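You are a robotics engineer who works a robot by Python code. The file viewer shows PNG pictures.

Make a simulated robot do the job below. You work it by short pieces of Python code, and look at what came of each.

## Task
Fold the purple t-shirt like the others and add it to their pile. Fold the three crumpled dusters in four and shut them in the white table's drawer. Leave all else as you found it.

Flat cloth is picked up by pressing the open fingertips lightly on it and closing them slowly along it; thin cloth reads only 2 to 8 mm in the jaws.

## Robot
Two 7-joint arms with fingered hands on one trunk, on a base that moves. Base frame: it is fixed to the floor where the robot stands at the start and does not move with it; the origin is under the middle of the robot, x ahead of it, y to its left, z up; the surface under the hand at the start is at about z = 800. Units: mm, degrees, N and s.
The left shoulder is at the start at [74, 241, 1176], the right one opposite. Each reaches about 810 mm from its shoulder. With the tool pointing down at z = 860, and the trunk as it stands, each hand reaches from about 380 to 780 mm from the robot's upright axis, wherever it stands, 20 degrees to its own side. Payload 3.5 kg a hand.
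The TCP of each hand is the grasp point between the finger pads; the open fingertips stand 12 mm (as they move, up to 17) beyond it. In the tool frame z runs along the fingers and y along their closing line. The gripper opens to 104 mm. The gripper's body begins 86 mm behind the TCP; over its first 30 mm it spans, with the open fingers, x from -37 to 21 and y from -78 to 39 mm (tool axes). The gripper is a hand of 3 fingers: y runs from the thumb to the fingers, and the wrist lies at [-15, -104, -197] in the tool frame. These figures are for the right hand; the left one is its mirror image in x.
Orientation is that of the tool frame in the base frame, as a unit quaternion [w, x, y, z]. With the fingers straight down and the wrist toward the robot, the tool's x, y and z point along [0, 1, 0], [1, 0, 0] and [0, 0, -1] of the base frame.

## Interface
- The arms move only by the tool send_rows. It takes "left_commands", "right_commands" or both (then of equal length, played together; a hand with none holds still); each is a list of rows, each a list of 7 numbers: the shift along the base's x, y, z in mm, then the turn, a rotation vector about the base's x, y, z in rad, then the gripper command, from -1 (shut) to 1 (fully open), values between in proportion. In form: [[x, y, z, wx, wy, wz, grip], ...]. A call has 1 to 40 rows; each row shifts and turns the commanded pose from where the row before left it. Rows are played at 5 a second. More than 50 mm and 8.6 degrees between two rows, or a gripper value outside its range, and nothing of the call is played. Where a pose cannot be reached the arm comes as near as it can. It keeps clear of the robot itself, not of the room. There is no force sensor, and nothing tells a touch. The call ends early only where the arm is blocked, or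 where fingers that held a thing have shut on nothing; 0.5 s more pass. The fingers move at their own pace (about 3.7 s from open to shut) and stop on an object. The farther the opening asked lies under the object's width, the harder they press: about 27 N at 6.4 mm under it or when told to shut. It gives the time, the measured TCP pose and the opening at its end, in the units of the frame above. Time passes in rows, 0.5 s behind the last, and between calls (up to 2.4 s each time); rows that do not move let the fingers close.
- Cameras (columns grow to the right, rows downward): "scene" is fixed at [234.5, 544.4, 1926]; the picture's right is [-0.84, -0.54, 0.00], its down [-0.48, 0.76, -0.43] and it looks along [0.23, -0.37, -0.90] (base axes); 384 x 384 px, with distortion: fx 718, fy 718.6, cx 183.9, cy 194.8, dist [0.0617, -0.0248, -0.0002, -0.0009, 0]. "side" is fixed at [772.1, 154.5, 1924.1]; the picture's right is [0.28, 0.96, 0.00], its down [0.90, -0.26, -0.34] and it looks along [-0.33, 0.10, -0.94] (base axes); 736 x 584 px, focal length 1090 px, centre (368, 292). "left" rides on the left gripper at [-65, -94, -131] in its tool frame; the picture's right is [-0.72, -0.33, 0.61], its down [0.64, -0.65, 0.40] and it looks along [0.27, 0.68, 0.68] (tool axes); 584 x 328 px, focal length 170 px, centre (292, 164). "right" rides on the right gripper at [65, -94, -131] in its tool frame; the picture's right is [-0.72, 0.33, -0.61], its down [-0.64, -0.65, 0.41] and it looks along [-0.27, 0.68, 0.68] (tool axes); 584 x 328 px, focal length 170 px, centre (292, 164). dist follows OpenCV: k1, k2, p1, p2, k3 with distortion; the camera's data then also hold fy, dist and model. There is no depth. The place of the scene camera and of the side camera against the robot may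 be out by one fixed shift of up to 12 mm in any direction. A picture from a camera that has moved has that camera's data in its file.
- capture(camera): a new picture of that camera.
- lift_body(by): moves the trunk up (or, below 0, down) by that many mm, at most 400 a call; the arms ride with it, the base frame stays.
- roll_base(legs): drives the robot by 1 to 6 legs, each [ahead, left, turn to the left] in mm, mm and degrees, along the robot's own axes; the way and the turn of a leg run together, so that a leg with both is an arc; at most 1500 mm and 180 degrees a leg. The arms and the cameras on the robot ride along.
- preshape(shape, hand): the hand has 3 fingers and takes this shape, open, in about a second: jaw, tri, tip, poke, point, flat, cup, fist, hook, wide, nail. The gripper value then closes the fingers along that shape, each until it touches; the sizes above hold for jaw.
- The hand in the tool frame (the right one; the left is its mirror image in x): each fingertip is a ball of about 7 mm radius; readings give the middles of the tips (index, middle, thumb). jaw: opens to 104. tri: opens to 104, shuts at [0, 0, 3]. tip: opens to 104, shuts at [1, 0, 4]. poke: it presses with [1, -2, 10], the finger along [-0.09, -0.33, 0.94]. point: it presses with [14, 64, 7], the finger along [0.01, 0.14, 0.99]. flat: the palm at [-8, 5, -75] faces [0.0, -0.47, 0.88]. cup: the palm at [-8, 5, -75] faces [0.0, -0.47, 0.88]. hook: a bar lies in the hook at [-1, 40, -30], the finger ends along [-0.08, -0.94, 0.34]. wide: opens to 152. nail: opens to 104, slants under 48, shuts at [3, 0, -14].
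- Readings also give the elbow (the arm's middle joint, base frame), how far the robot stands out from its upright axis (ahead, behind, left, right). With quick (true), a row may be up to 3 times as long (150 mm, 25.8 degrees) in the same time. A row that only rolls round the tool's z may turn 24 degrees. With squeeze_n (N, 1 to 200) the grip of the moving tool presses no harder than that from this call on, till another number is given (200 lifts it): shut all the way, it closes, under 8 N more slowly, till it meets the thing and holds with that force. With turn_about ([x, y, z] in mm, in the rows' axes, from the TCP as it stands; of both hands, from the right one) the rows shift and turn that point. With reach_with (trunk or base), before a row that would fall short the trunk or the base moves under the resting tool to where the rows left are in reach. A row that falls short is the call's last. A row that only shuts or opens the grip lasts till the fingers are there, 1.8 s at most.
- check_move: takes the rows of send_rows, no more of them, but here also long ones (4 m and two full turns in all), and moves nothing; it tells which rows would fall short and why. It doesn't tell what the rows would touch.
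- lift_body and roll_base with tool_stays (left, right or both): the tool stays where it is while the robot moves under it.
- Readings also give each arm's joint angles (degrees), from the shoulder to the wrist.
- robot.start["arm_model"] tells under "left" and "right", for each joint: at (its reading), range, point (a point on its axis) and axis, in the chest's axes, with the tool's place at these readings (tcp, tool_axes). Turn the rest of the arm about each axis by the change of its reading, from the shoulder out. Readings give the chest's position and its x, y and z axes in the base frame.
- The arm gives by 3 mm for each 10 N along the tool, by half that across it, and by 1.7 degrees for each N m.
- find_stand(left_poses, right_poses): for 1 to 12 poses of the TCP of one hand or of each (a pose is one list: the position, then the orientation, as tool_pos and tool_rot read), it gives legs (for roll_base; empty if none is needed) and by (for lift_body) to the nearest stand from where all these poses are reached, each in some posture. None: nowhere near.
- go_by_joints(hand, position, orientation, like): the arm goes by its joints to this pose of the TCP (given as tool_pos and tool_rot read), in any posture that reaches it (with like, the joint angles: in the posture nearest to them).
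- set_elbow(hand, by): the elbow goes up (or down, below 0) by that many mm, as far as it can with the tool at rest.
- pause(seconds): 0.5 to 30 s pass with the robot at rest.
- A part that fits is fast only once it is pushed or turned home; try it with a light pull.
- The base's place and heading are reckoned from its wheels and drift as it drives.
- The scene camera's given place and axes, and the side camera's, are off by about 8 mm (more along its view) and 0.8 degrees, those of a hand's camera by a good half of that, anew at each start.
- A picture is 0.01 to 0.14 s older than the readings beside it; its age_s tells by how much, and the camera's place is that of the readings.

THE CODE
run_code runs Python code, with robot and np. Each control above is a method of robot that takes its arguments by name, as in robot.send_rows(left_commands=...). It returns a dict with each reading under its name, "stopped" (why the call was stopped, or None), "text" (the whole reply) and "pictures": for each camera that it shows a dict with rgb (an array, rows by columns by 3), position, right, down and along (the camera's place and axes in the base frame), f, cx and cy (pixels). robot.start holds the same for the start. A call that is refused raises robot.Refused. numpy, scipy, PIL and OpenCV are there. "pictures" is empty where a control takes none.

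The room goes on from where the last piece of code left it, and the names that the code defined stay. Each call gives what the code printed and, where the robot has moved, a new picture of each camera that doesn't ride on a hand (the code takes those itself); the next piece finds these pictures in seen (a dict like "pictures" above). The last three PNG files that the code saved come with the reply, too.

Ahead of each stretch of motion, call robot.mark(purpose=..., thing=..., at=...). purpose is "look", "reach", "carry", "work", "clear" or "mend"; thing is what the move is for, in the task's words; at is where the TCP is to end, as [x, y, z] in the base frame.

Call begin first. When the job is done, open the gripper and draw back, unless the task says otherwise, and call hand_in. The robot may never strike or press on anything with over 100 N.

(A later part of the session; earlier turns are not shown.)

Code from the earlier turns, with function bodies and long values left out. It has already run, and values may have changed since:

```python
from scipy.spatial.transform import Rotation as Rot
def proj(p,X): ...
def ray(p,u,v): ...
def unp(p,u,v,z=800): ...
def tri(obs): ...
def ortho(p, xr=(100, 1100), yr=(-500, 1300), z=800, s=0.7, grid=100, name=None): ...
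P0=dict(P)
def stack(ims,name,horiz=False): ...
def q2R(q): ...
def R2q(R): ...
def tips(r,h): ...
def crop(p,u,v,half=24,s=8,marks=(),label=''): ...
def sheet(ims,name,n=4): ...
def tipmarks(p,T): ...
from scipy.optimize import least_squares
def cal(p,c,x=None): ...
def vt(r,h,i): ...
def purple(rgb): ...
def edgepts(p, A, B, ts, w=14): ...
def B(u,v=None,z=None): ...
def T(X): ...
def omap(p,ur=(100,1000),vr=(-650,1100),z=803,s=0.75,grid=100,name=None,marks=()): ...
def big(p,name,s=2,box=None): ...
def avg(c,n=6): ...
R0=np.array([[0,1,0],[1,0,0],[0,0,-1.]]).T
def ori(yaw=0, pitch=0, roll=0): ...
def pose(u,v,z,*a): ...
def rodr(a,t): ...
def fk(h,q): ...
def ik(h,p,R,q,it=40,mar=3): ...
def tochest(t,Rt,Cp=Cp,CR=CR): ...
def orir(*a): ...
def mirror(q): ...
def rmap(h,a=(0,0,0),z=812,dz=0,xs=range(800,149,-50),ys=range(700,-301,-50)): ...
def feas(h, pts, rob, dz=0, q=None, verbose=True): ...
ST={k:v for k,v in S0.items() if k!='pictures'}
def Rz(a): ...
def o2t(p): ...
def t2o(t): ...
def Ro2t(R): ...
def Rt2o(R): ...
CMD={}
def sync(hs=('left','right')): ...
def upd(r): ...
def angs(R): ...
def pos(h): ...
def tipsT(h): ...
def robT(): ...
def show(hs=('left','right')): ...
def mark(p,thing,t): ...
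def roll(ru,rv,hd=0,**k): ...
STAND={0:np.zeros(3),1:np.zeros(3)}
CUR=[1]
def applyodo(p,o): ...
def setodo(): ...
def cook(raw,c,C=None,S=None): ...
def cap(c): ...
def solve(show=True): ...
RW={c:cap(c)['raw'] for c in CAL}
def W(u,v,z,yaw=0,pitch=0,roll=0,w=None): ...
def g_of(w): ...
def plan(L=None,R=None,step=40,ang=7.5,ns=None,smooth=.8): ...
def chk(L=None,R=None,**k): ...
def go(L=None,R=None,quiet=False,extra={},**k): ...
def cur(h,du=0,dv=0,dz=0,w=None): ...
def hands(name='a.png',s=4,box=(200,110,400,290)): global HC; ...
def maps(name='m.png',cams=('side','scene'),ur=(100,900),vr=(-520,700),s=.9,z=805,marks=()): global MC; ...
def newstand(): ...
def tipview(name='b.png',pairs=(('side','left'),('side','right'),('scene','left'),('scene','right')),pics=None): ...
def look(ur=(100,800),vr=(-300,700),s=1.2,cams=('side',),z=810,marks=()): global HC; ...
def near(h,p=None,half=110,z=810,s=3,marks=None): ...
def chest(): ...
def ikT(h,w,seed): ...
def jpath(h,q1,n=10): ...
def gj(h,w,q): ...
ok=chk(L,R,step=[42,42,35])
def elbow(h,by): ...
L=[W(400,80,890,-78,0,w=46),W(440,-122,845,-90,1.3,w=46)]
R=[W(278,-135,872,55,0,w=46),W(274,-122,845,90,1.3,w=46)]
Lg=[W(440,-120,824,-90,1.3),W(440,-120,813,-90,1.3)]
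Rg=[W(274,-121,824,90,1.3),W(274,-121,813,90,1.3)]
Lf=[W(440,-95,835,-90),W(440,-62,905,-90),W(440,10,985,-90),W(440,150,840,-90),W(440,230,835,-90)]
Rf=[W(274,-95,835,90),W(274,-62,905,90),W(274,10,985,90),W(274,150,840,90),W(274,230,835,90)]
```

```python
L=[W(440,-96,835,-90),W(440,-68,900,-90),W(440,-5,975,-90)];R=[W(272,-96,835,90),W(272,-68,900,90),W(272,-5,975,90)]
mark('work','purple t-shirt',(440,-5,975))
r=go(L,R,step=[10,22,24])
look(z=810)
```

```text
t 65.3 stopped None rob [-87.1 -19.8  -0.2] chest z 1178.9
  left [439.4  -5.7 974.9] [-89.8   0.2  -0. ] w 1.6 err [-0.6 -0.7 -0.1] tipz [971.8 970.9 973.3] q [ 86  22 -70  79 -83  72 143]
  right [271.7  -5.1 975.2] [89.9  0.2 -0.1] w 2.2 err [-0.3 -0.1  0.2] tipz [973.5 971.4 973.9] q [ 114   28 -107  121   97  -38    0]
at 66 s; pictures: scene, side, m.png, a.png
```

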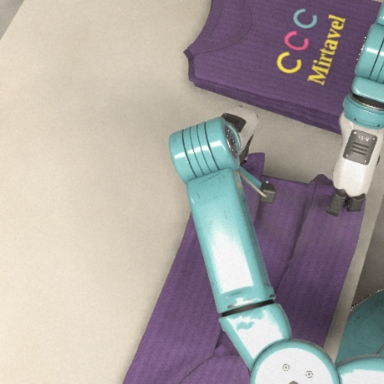

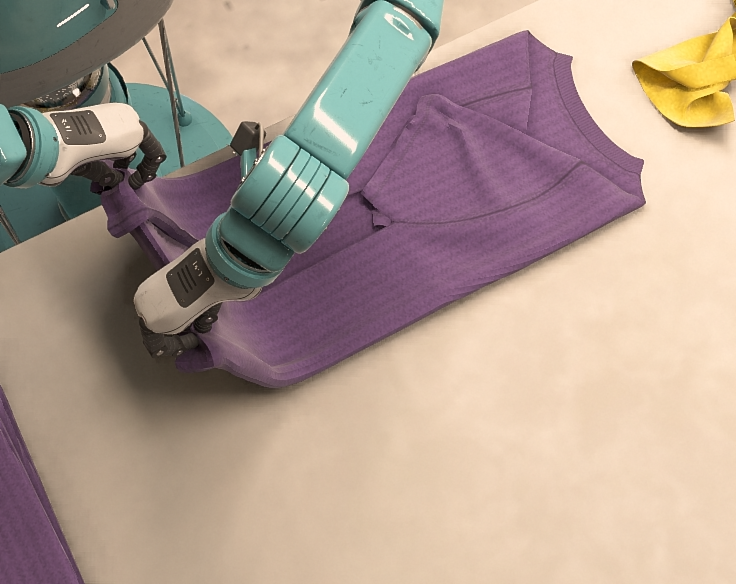

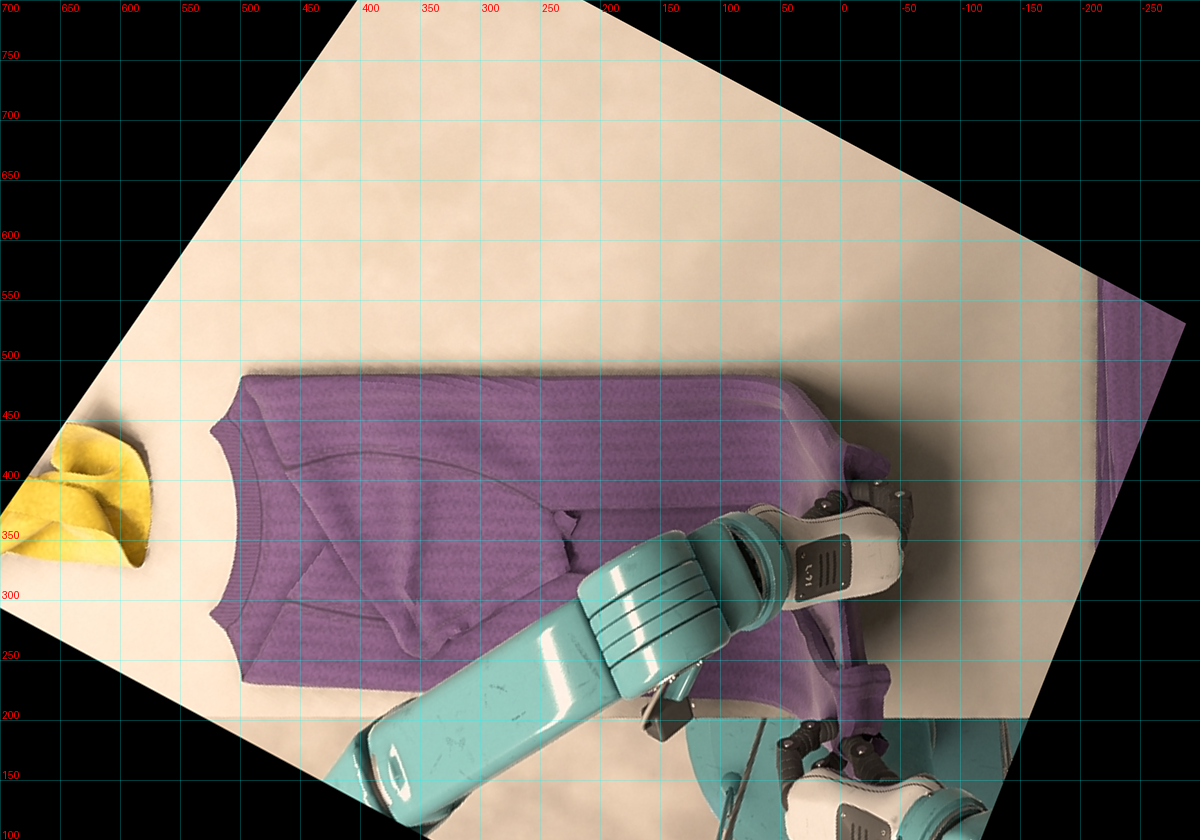

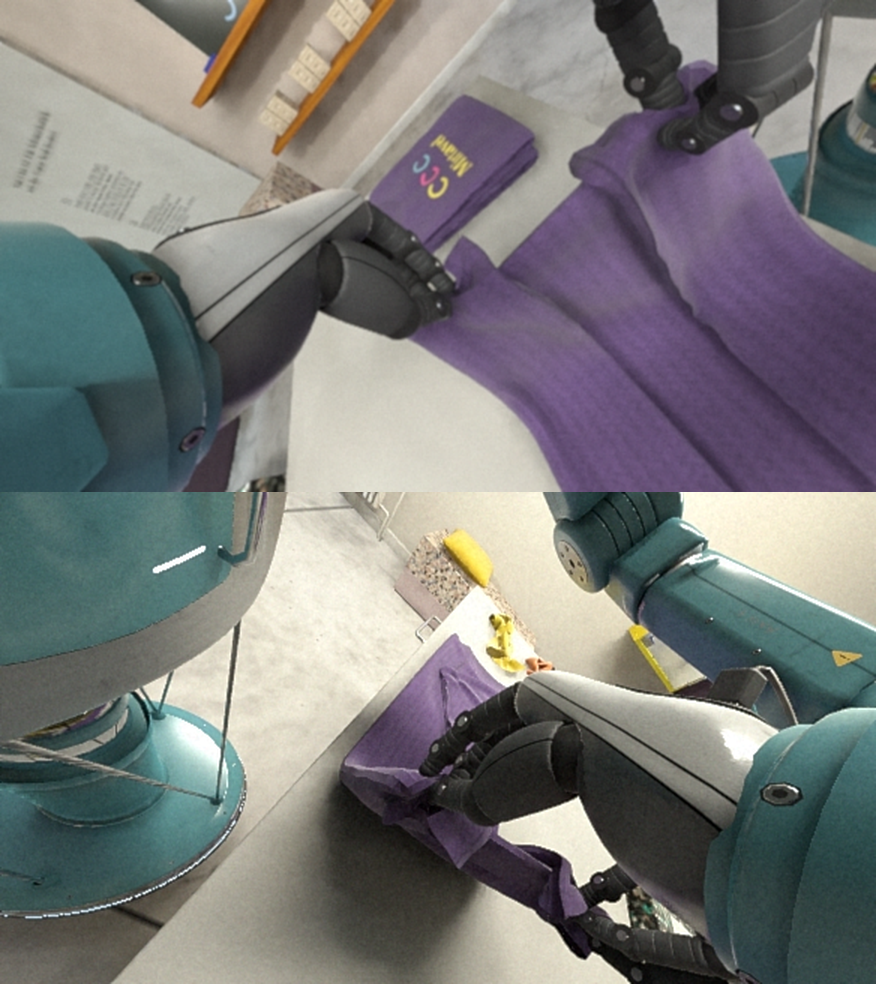

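```python
mark('work','purple t-shirt',(440,285,975))
r=roll(-87,270,0);newstand()
look(z=810)
```

```text
t 68.3 stopped None rob [-89.3 263.6   0.3] chest z 1179.0
  left [439.5 286.2 974.5] [-89.7   0.2  -0. ] w 1.6 err [0. 0. 0.] tipz [971.4 970.5 972.9] q [ 86  22 -70  79 -83  72 143]
  right [271.5 285.7 975. ] [90.3  0.2 -0.1] w 2.2 err [0. 0. 0.] tipz [973.3 971.  973.7] q [ 114   28 -107  121   97  -38    0]
at 69 s; pictures: scene, side, m.png, a.png
```

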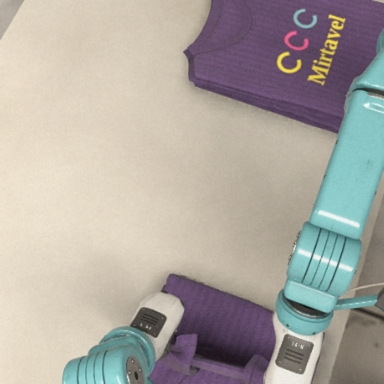

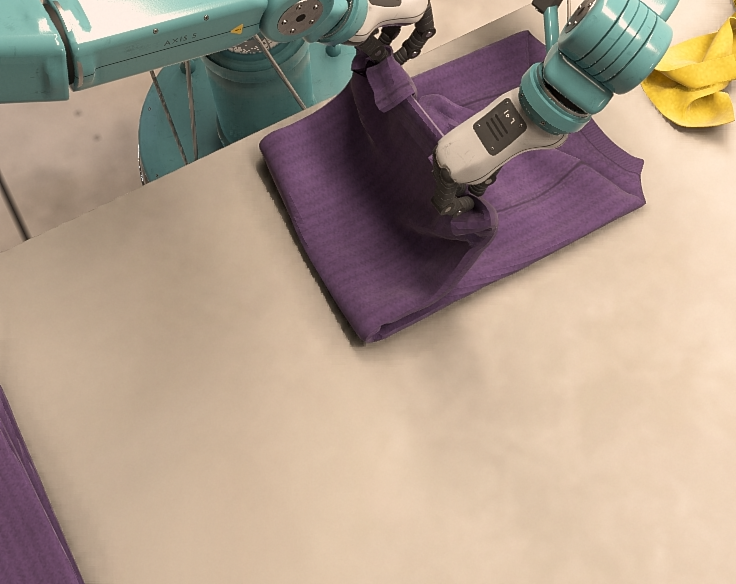

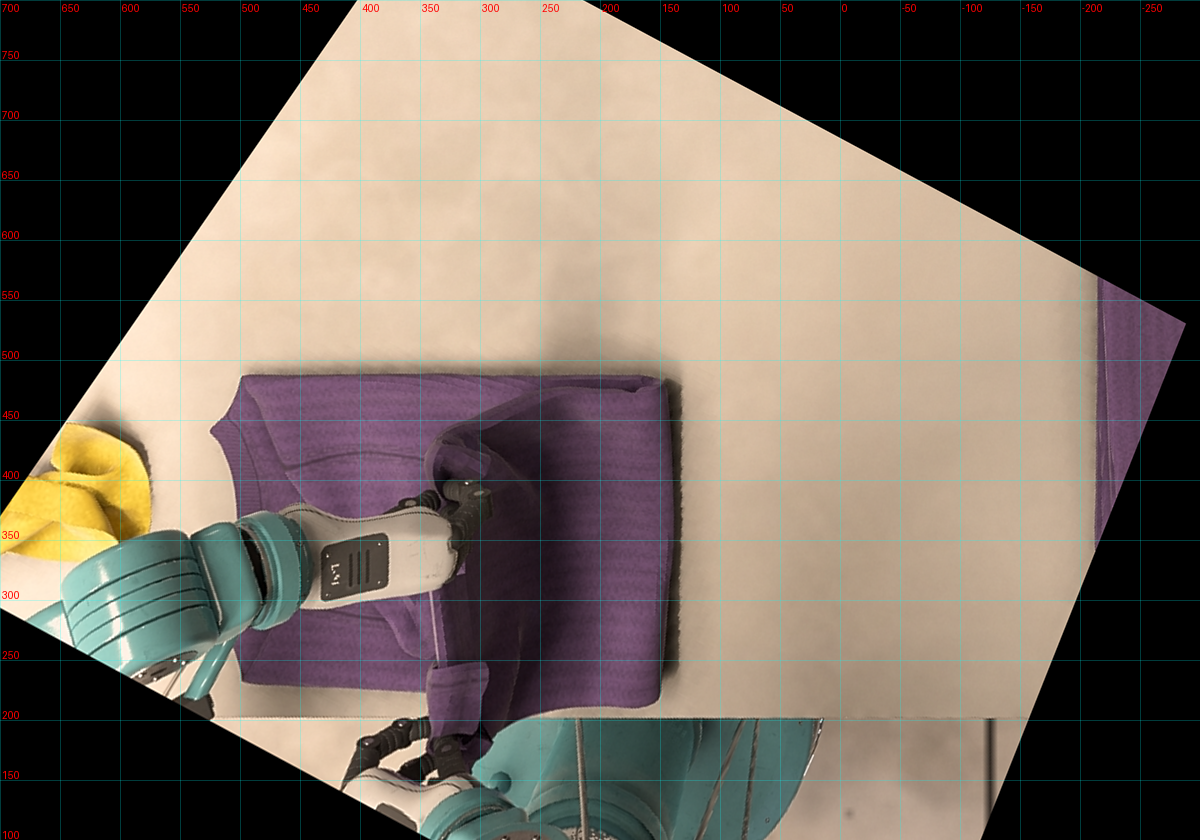

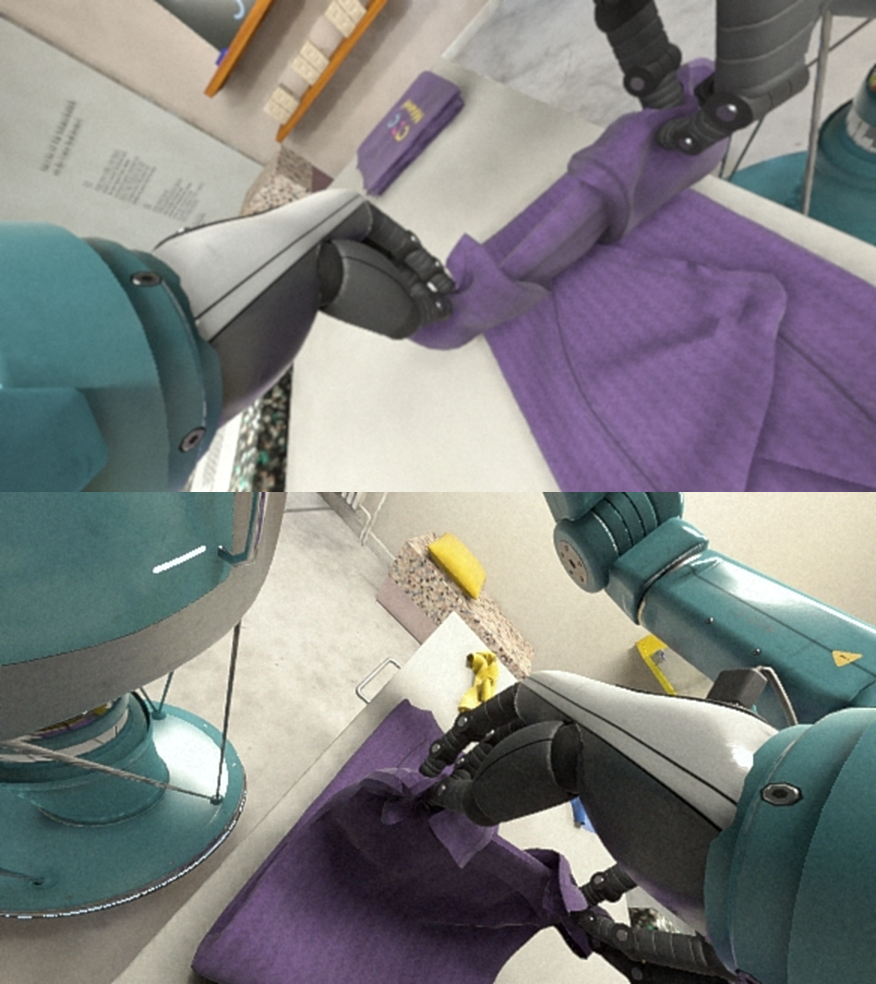

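```python
L=[W(443,350,935,-90),W(445,410,875,-90),W(445,436,846,-90)];R=[W(275,350,935,90),W(277,410,875,90),W(277,436,846,90)]
if chk(L,R,step=[22,22,12]):
    mark('work','purple t-shirt',(445,436,846))
    r=go(L,R,step=[22,22,12])
look(z=820,ur=(150,600),vr=(50,650),s=2)
```

```text
12 rows: every row is in reach
t 72.0 stopped None rob [-89.3 264.    0.3] chest z 1179.6
  left [444.  435.3 846.9] [-90.2  -0.2  -0.1] w 1.6 err [-1.  -0.7  0.9] tipz [843.8 842.8 845.3] q [ 71  37 -69  75 -79  69 117]
  right [276.9 436.2 846.3] [89.8  0.1 -0.1] w 2.2 err [-0.1  0.2  0.3] tipz [844.6 842.2 845. ] q [  94   -3 -111   90   80  -33    9]
at 72 s; pictures: scene, side, m.png, a.png
```

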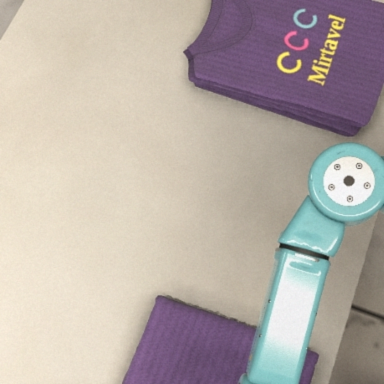

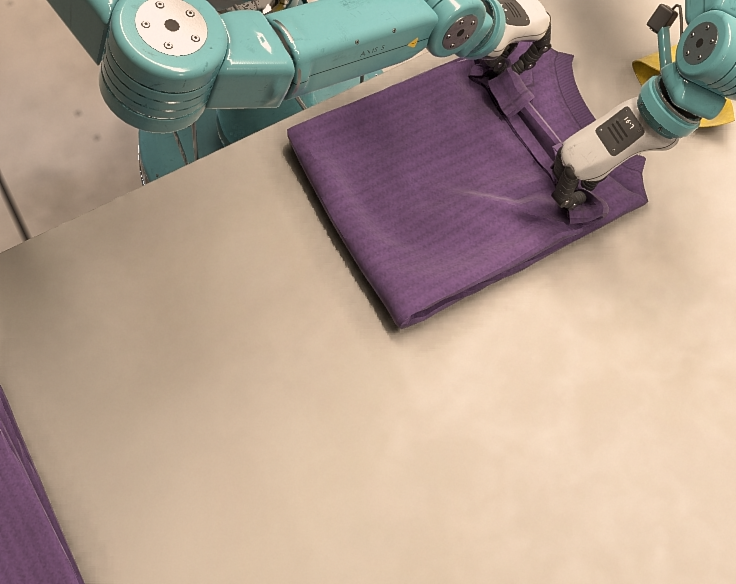

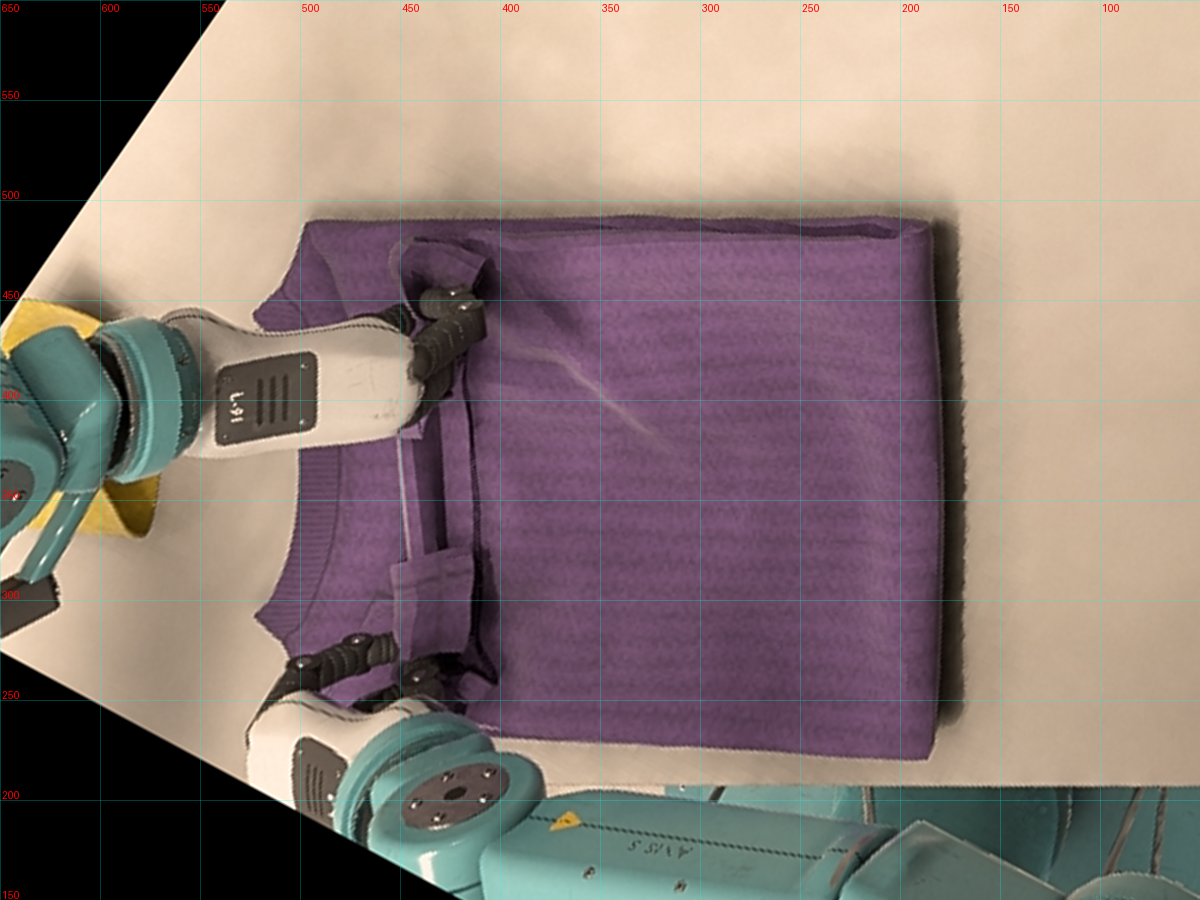

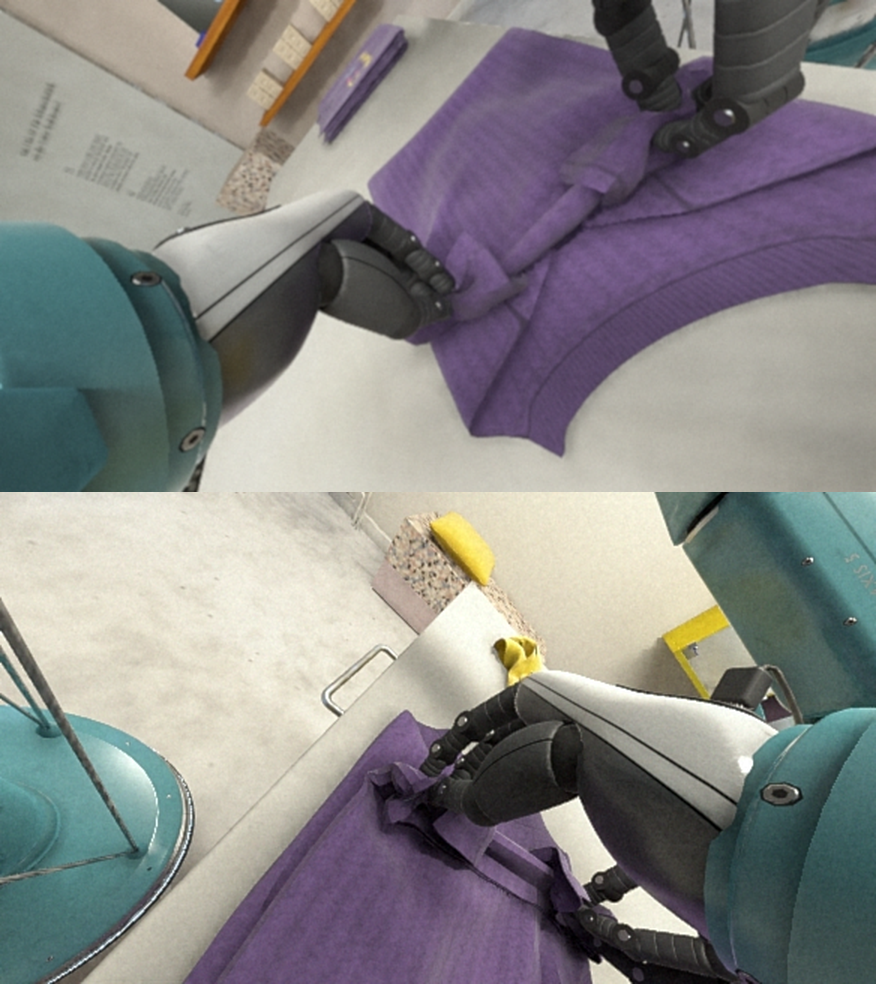

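```python
L=[W(445,439,841,-90,-3,w=10),W(445,453,841,-90,-8,w=36),W(447,520,836,-90,-9,w=44),W(455,520,885,-90,-4,w=50)]
R=[W(277,439,841,90,3,w=10),W(277,453,841,92,9,w=36),W(275,520,836,98,10,w=44),W(268,505,885,90,4,w=50)]
if chk(L,R,step=[10,10,13,25],ns=[2,5,1,1]):
    mark('clear','purple t-shirt',(455,520,885))
    r=go(L,R,step=[10,10,13,25],ns=[2,5,1,1])
look(z=820,ur=(150,600),vr=(50,650),s=2)
```

```text
16 rows: every row is in reach
t 75.7 stopped None rob [-89.3 264.    0.3] chest z 1178.8
  left [454.6 519.2 885.5] [-89.7  -4.4   0.2] w 49.3 err [-0.4 -0.8  0.5] tipz [878.4 878.9 884.6] q [ 76  44 -68  72 -77  77 112]
  right [268.1 505.1 885.4] [89.8  4.   0.1] w 49.0 err [0.1 0.1 0.4] tipz [883.6 883.7 880.4] q [ 81 -10 -91  82  70 -49   3]
at 76 s; pictures: scene, side, m.png, a.png
```

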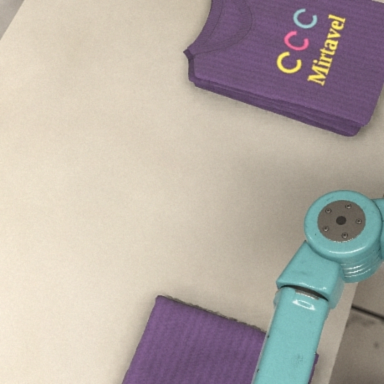

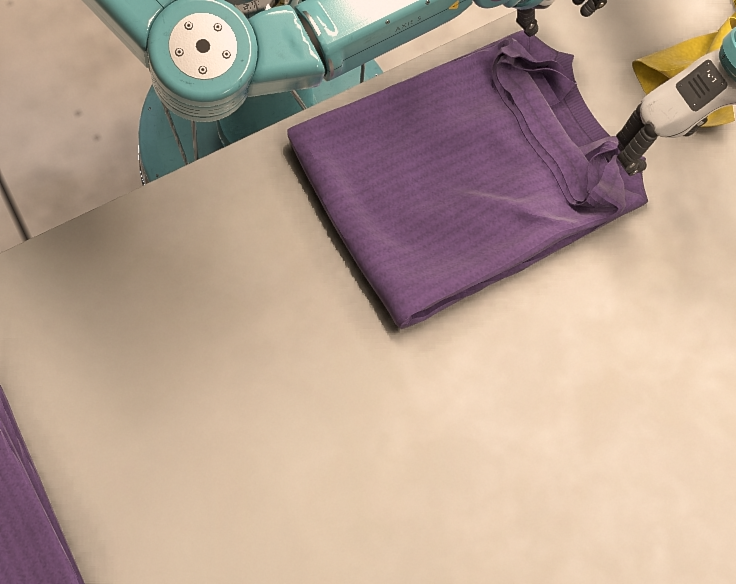

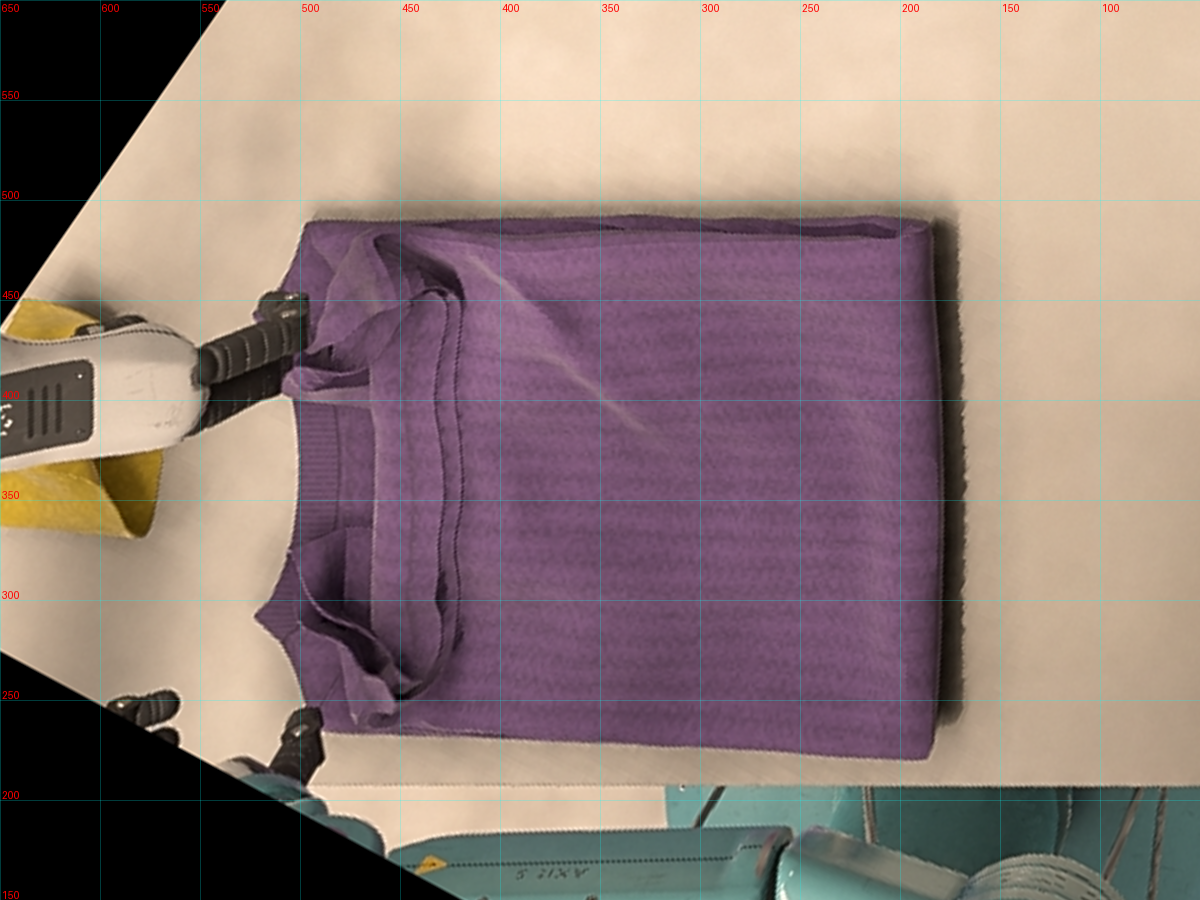

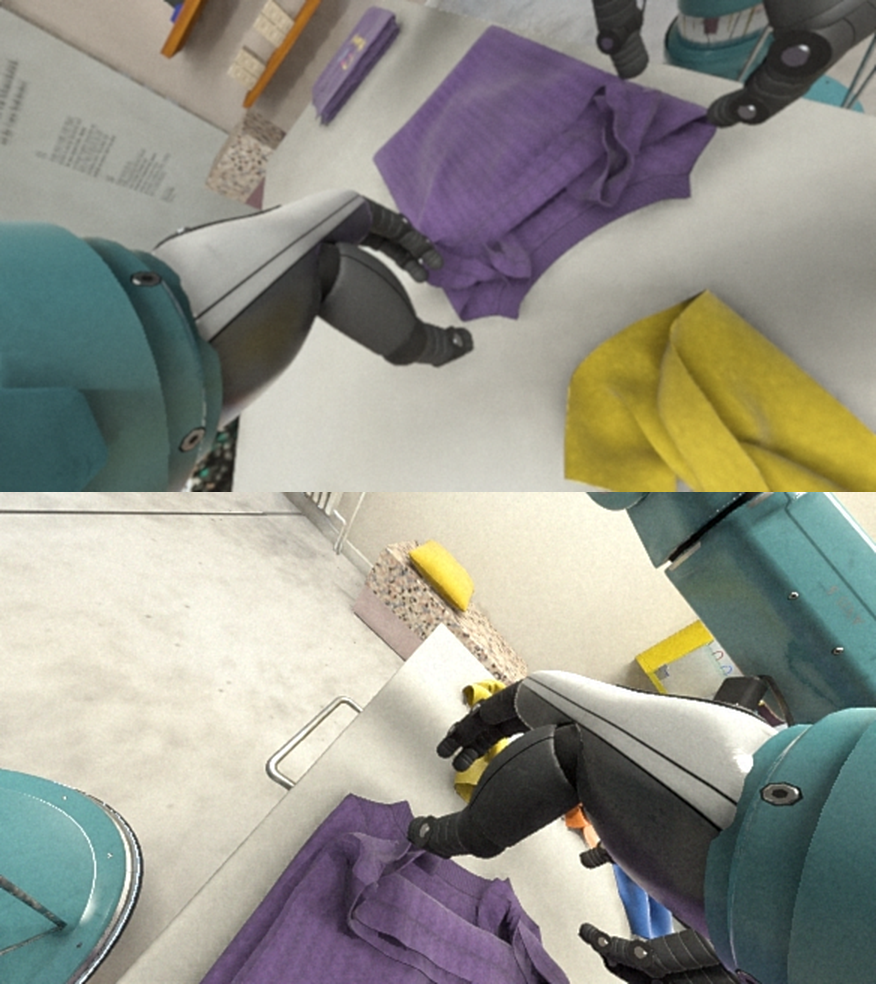

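```python
def pair(c,psi,half,pitch,dy=(15,30)):
    # packet centre c, packet heading psi; returns (left,right) tuples
    n=np.array([-np.sin(np.radians(psi)),np.cos(np.radians(psi)),0]);c=np.array(c,float)
    return tuple((c+half*n).round())+(psi+dy[0],pitch),tuple((c-half*n).round())+(psi+dy[1],pitch)
def tup(x): return tuple(float(a) for a in x)
for rob in[(-100,400,-30),(-110,330,-20),(-110,264,-10)]:
    print(rob)
    hd=rob[2];cx=np.array([rob[0],rob[1],0])+Rz(hd)@[720,0,1220]
    seq=[pair((356,200,816),-90,100,-6),pair((365,200,900),-88,100,5),pair((390,180,1020),-78,100,22),pair(((390+cx[0])/2,(180+cx[1])/2,1140),(-78+hd)/2,100,35),pair(cx,hd,100,42)]
    feas('left',[tup(s[0]) for s in seq],rob);feas('right',[tup(s[1]) for s in seq],rob,q=np.radians([80,10,-90,100,50,-80,100]))
rob=(-190,-349,0)
seq=[pair((620,-349,1220),0,100,42),pair((450,-349,1040),0,100,42),pair((300,-349,880),0,100,42),pair((230,-349,880),0,100,42)]
feas('left',[tup(s[0]) for s in seq],rob);feas('right',[tup(s[1]) for s in seq],rob)
rc=cook(P0['right'],'right');print('wall',[T(unp(rc,u,v,0)).round() for u,v in[(394,224),(412,325)]])
print('wall',[T(unp(cook(RW['right'],'right'),u,v,0)).round() for u,v in[(407,245),(424,325)]])
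```

```text
(-100, 400, -30)
left (456.0, 200.0, 816.0, -75.0, -6.0) err 0.0 [ 52.  16. -38.  77.  44. -74. -13.]
left (465.0, 203.0, 900.0, -73.0, 5.0) err 0.2 [ 51.  21. -32.  92.  47. -75.  -8.]
left (488.0, 201.0, 1020.0, -63.0, 22.0) err 0.0 [ 53.  23. -24. 105.  42. -73.   4.]
left (538.0, 169.0, 1140.0, -39.0, 35.0) err 0.2 [ 65.  13. -27. 101.  12. -78.  25.]
left (574.0, 127.0, 1220.0, -15.0, 42.0) err 0.2 [ 82.  -2. -34.  77. -17. -82.  41.]
right (256.0, 200.0, 816.0, -60.0, -6.0) err 0.1 [  76.    6.  -98.  104.   42. -105.  128.]
right (265.0, 197.0, 900.0, -58.0, 5.0) err 0.0 [  93.    1. -103.  110.   52. -111.  136.]
right (292.0, 159.0, 1020.0, -48.0, 22.0) err 0.1 [ 114.    3. -105.  119.   53. -111.  130.]
right (376.0, 51.0, 1140.0, -24.0, 35.0) err 0.1 [ 126.   30. -108.  117.   35.  -72.   99.]
right (474.0, -47.0, 1220.0, 0.0, 42.0) err 0.2 [ 133.   29. -125.   78.   58.   -8.   66.]
(-110, 330, -20)
left (456.0, 200.0, 816.0, -75.0, -6.0) err 0.2 [ 55.  14. -43.  73.  49. -73. -20.]
left (465.0, 203.0, 900.0, -73.0, 5.0) err 0.2 [ 55.  19. -36.  87.  53. -74. -16.]
left (488.0, 201.0, 1020.0, -63.0, 22.0) err 0.0 [ 56.  21. -27.  99.  50. -71.  -3.]
left (554.0, 197.0, 1140.0, -34.0, 35.0) err 0.0 [ 66.  13. -28. 100.  17. -75.  23.]
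left (601.0, 178.0, 1220.0, -5.0, 42.0) err 0.4 [ 82.  -2. -35.  77. -16. -83.  41.]
right (256.0, 200.0, 816.0, -60.0, -6.0) err 0.0 [  74.    4.  -97.  104.   44. -112.  138.]
right (265.0, 197.0, 900.0, -58.0, 5.0) err 0.0 [  99.   -5. -108.  108.   65. -110.  151.]
right (292.0, 159.0, 1020.0, -48.0, 22.0) err 0.1 [ 122.   -3. -109.  118.   69. -111.  144.]
right (403.0, 66.0, 1140.0, -19.0, 35.0) err 0.2 [ 135.   26. -116.  120.   39.  -75.  109.]
right (532.0, -10.0, 1220.0, 10.0, 42.0) err 0.1 [ 136.   27. -129.   78.   46.   -6.   82.]
(-110, 264, -10)
left (456.0, 200.0, 816.0, -75.0, -6.0) err 0.1 [ 58.  10. -47.  68.  54. -72. -28.]
left (465.0, 203.0, 900.0, -73.0, 5.0) err 0.2 [ 58.  15. -40.  81.  59. -74. -24.]
left (488.0, 201.0, 1020.0, -63.0, 22.0) err 0.0 [ 59.  18. -31.  94.  57. -70. -12.]
left (564.0, 231.0, 1140.0, -29.0, 35.0) err 0.0 [ 67.  13. -29.  98.  22. -72.  20.]
left (616.0, 237.0, 1220.0, 5.0, 42.0) err 0.0 [ 82.  -1. -36.  77. -16. -83.  42.]
right (256.0, 200.0, 816.0, -60.0, -6.0) err 0.2 [  79.    1. -103.  103.   55. -111.  155.]
right (265.0, 197.0, 900.0, -58.0, 5.0) err 0.2 [ 101.   -8. -109.  106.   74. -111.  162.]
right (292.0, 159.0, 1020.0, -48.0, 22.0) err 0.2 [ 126.   -8. -110.  115.   81. -112.  154.]
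right (425.0, 88.0, 1140.0, -14.0, 35.0) err 0.2 [ 140.   22. -119.  122.   44.  -79.  115.]
right (582.0, 40.0, 1220.0, 20.0, 42.0) err 0.1 [ 136.   27. -131.   78.   40.   -5.   89.]
left (620.0, -249.0, 1220.0, 15.0, 42.0) err 0.2 [ 95. -14. -19.  33. -30. -55.  43.]
left (450.0, -249.0, 1040.0, 15.0, 42.0) err 0.0 [ 42.  -6. -30. 103. -40. -74.  37.]
left (300.0, -249.0, 880.0, 15.0, 42.0) err 0.1 [  8.   5. -43. 117. -63. -67.  59.]
left (230.0, -249.0, 880.0, 15.0, 42.0) err 0.2 [ -3.   8. -49. 126. -72. -70.  61.]
right (620.0, -449.0, 1220.0, 30.0, 42.0) err 0.1 [ 98.   4. -25.  30.  59. -42. -28.]
right (450.0, -449.0, 1040.0, 30.0, 42.0) err 0.0 [ 50.  29. -33. 105.  32. -44.  17.]
right (300.0, -449.0, 880.0, 30.0, 42.0) err 0.1 [  8.  32. -29. 123.   5. -27.  23.]
right (230.0, -449.0, 880.0, 30.0, 42.0) err 0.2 [ -7.  32. -26. 134.  -3. -27.  23.]
wall [array([ 1616., -2753.,     0.]), array([  427., -2712.,     0.])]
wall [array([ 1683., -2722.,     0.]), array([  760., -2878.,     0.])]
at 76 s; pictures: none, as the robot has not moved
```

```python
mark('reach','purple t-shirt',(456,205,870))
r=roll(-100,390,-30);newstand()
w=W(456,215,885,-78,0)
q,n=ikT('left',w,[58,25,-42,90,50,-75,-12]);print(np.degrees(q).round(),n);print(jpath('left',q).round())
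chk(None,[W(300,330,900,20,0,w=60),W(265,200,870,-50,-4,w=60),W(265,195,816,-50,-5,w=60)])
maps(ur=(150,600),vr=(50,650),s=2,cams=('side',),z=820);tipview()
```

```text
t 77.7 stopped None rob [-97.8 394.  -29.2] chest z 1178.8
  left [497.6 346.8 885.4] [-1.194e+02 -4.300e+00  1.000e-01] w 49.3 err [0. 0. 0.] tipz [878.3 878.9 884.5] q [ 76  44 -68  72 -77  78 112]
  right [328.4 426.6 885.3] [60.4  4.1  0.1] w 49.0 err [0. 0. 0.] tipz [883.5 883.6 880.3] q [ 81 -10 -91  81  71 -49   2]
[ 55.  25. -40.  90.  54. -75. -10.] 0.0051937515258126685
[[ 497.  346.  886. -119.   -4.    0.]
 [ 490.  257.  925. -120.   15.   14.]
 [ 495.  191.  981. -110.   33.   25.]
 [ 518.  154. 1038.  -93.   51.   29.]
 [ 553.  142. 1075.  -75.   62.   27.]
 [ 590.  147. 1083.  -62.   64.   21.]
 [ 615.  159. 1059.  -53.   57.   16.]
 [ 615.  173. 1012.  -50.   45.   13.]
 [ 586.  184.  958.  -53.   29.   11.]
 [ 529.  197.  912.  -63.   13.    7.]
 [ 456.  215.  885.  -78.   -0.    0.]]
18 rows: every row is in reach
at 78 s; pictures: scene, side, m.png, b.png
```

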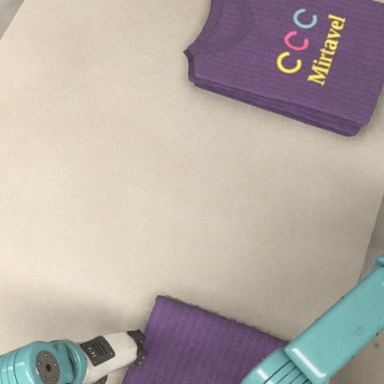

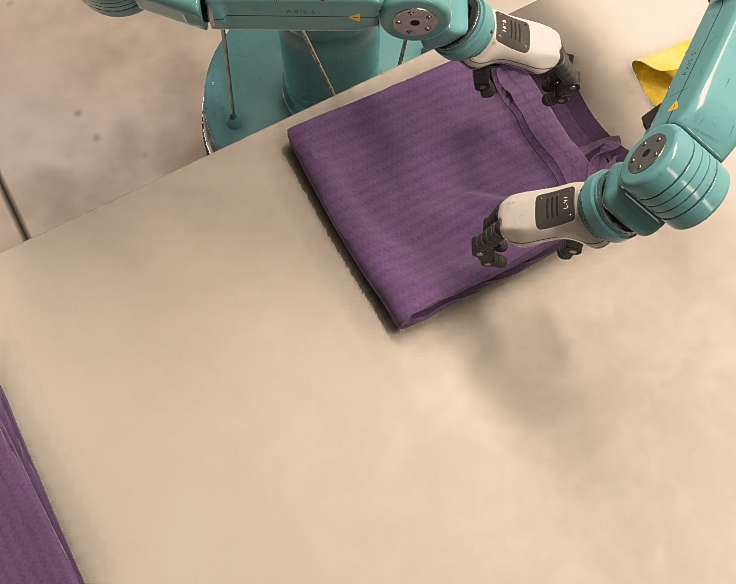

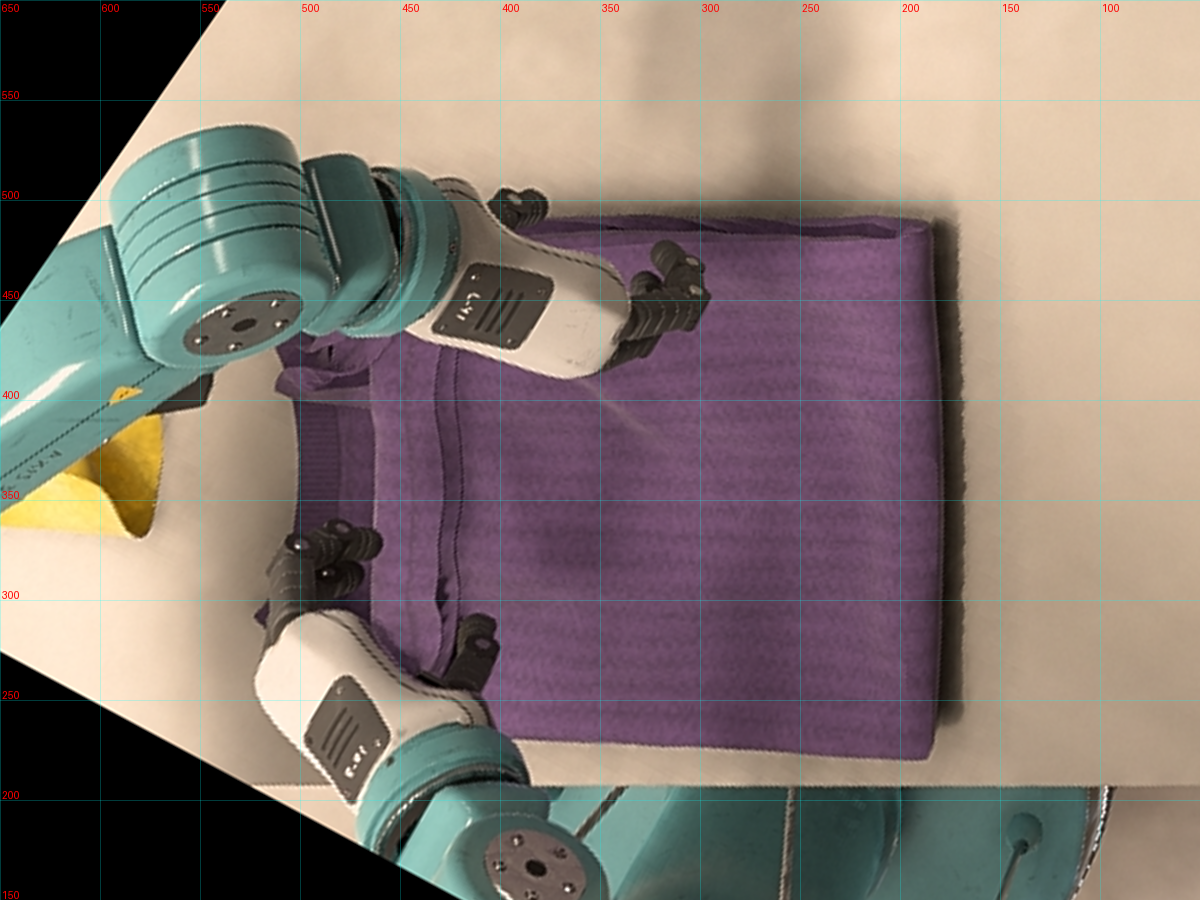

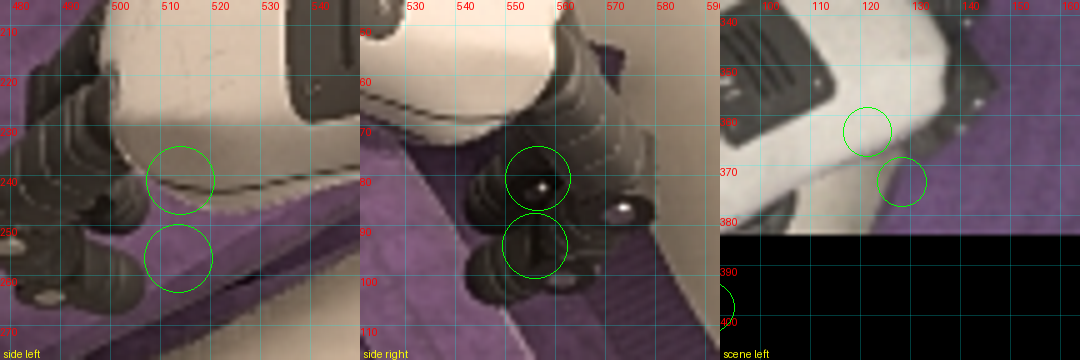

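```python
def register(tipobs=(),ptobs=(),lineobs=(),sa=.6):
    # tipobs: (pic,hand,i,u,v); ptobs: (handpic,table point,u,v); lineobs: (handpic,axis,value,z,u,v)
    o0=STAND[CUR[0]].copy();rb=T([*ST['robot x, y, heading'][:2],0])
    def f(o):
        r=list(((Rz(o[2])@rb)[:2]+o[:2]-(Rz(o0[2])@rb)[:2]-o0[:2])/10)+[(o[2]-o0[2])/sa];S={CUR[0]:o}
        for p,h,i,u,v in tipobs: r+=list((proj(p,Rz(o[2])@vt(ST,h,i)+B(o[0],o[1],0))-[u,v])/2)
        for p,Y,u,v in ptobs: r+=list((proj(cook(p['raw'],p['cam'],S=S),B(Y))-[u,v])/1.)
        for p,ax,val,z,u,v in lineobs: r.append((T(unp(cook(p['raw'],p['cam'],S=S),u,v,z))[ax]-val)/2.5)
        return np.array(r)
    s=least_squares(f,o0);STAND[CUR[0]]=s.x;setodo();print('odo',o0.round(2),'->',s.x.round(2),'res',s.fun.round(1),'rob',robT().round(1))
sd=MC['side']
register([(sd,'left',1,501,262),(sd,'left',0,501,246),(sd,'right',1,548,100.5),(sd,'right',0,548,86)])
w=W(456,210,880,-78,0)
q,n=ikT('left',w,[58,25,-42,90,50,-75,-12])
r=gj('left',w,q)
def Wp(u,v,z,psi,pitch,dy,w=None):
    return dict(p=np.array([u,v,z],float),R=Rz(psi)@Rot.from_euler('y',-pitch,degrees=True).as_matrix()@Rz(dy)@R0,w=w)
L=[W(456,206,872,-78,-2,w=60),W(456,204,866,-78,-4,w=60),W(456,203,852,-78,-5.8,w=60)];R=[W(295,310,895,10,0,w=60),W(266,205,875,-46,-4,w=60),W(265,194,852,-50,-5.8,w=60)]
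if chk(L,R,step=[40,40,14]): r=go(L,R,step=[40,40,14])
stack([near('left',z=815),near('right',z=815)],'a.png',True);tipview()
```

```text
odo [-1.3   1.57  0.14] -> [-6.03 -6.08 -0.59] res [ 0.  -0.6 -1.2  0.3  0.   0.6  0.2 -0.6 -0.4 -0.2  0.1] rob [-97.5 387.5 -29.9]
t 81.6 stopped None rob [-97.4 387.8 -30. ] chest z 1178.4
  left [455.3 209.5 880.3] [-78.2  -0.1  -0.1] w 49.3 err [0. 0. 0.] tipz [875.4 876.  877.1] q [ 54  26 -39  90  54 -75 -10]
17 rows: every row is in reach
t 85.4 stopped None rob [-97.4 387.8 -30. ] chest z 1179.0
  left [456.5 203.1 851.8] [-78.2  -5.6  -0.1] w 58.9 err [ 0.5  0.1 -0.2] tipz [844.4 844.3 852.7] q [ 56  22 -43  83  52 -76 -11]
  right [265.  193.6 852. ] [-49.9  -5.9   0.1] w 58.6 err [ 0.  -0.4  0. ] tipz [844.2 844.1 852.6] q [  77    8  -92  108   40 -107  116]
at 85 s; pictures: scene, side, a.png, b.png
```

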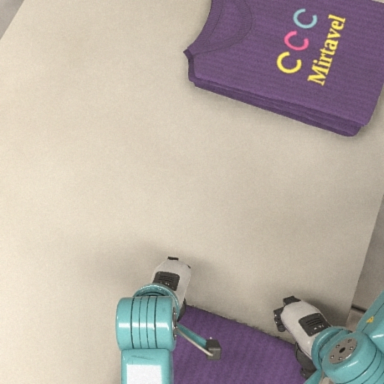

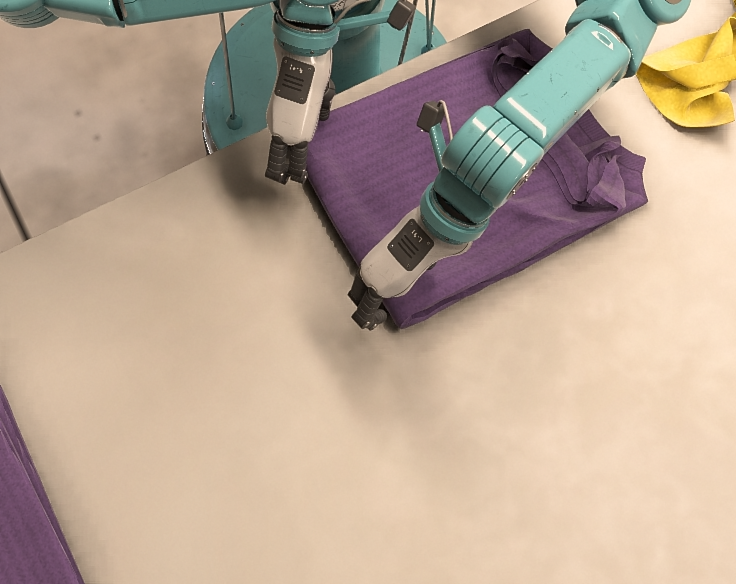

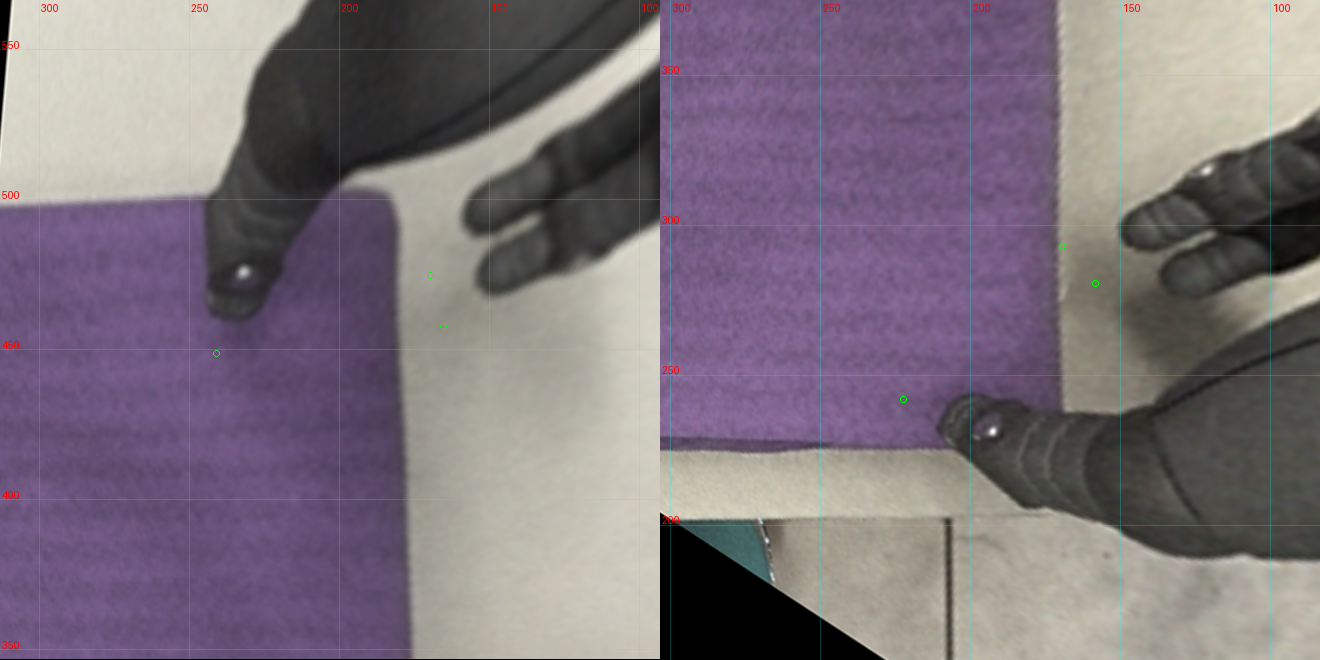

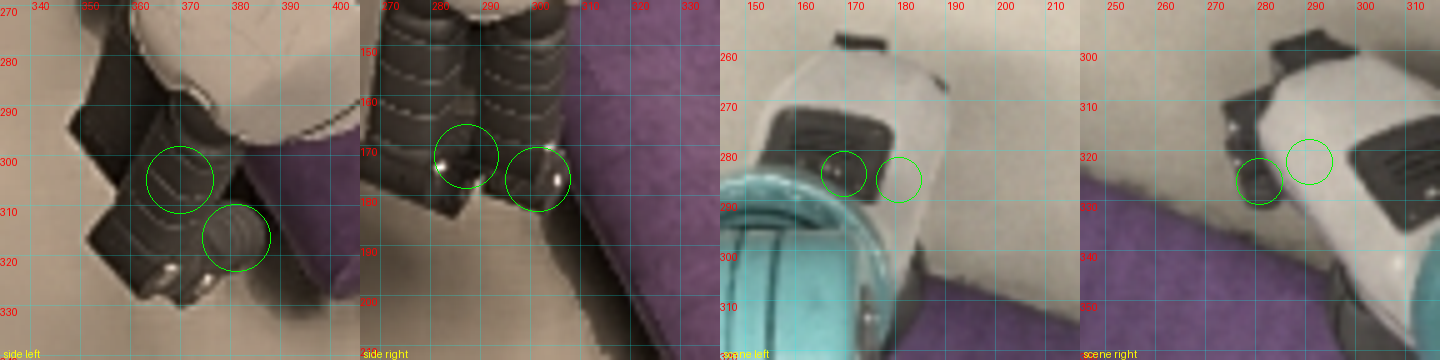

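```python
mark('reach','purple t-shirt',(456,203,815))
r=go([W(456,203,828,-78,-5.8),W(456,203,814.5,-78,-5.8)],[W(265,193,828,-50,-5.8),W(265,193,814.5,-50,-5.8)],step=[12,4.5])
print(ST['left_fingertips'],ST['right_fingertips'])
def along(h,d,dz=0,w=None):
    y=Ro2t(CMD[h][1])[:,1].copy();y[2]=0;y/=np.linalg.norm(y);return cur(h,y[0]*d,y[1]*d,dz,w)
mark('work','purple t-shirt',(451,227,817))
r=go([along('left',-24,2.5,0)]*2,[along('right',-24,2.5,0)]*2,ns=[14,2],smooth=0);hands()
print(ST['left_fingertips'],ST['right_fingertips'])
```

```text
t 86.9 stopped None rob [-97.4 387.8 -30. ] chest z 1179.2
  left [456.4 202.9 815.4] [-78.1  -5.5   0. ] w 59.2 err [ 0.4 -0.   0.9] tipz [808.1 808.  816.2] q [ 53  22 -44  79  51 -71 -14]
  right [265.6 193.4 816. ] [-50.   -5.9   0.1] w 59.2 err [0.6 0.4 1.5] tipz [808.2 808.1 817. ] q [  73    8  -95  105   36 -103  116]
[[-6.4, 37.7, 3.7], [10.9, 36.9, 3.9], [0.0, -38.5, 2.9]] [[5.8, 36.9, 4.0], [-10.8, 37.5, 4.0], [0.3, -38.0, 3.0]]
t 90.6 stopped None rob [-97.5 387.8 -30. ] chest z 1178.7
  left [451.9 227.5 817.8] [-78.1  -5.6  -0.1] w 10.9 err [0.8 1.  0.8] tipz [814.3 813.4 817.5] q [ 51  26 -42  85  52 -72 -13]
  right [250.2 211.6 818.5] [-50.   -5.8   0.2] w 9.0 err [0.6 0.2 1.5] tipz [813.1 814.8 818.6] q [  73    6  -96  107   36 -106  119]
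[[-8.0, 12.0, 2.3], [11.0, 13.1, 3.1], [-1.0, -7.7, 1.1]] [[4.2, 11.6, 4.3], [-10.3, 11.5, 2.5], [1.4, -7.0, 0.6]]
at 91 s; pictures: scene, side, a.png
```

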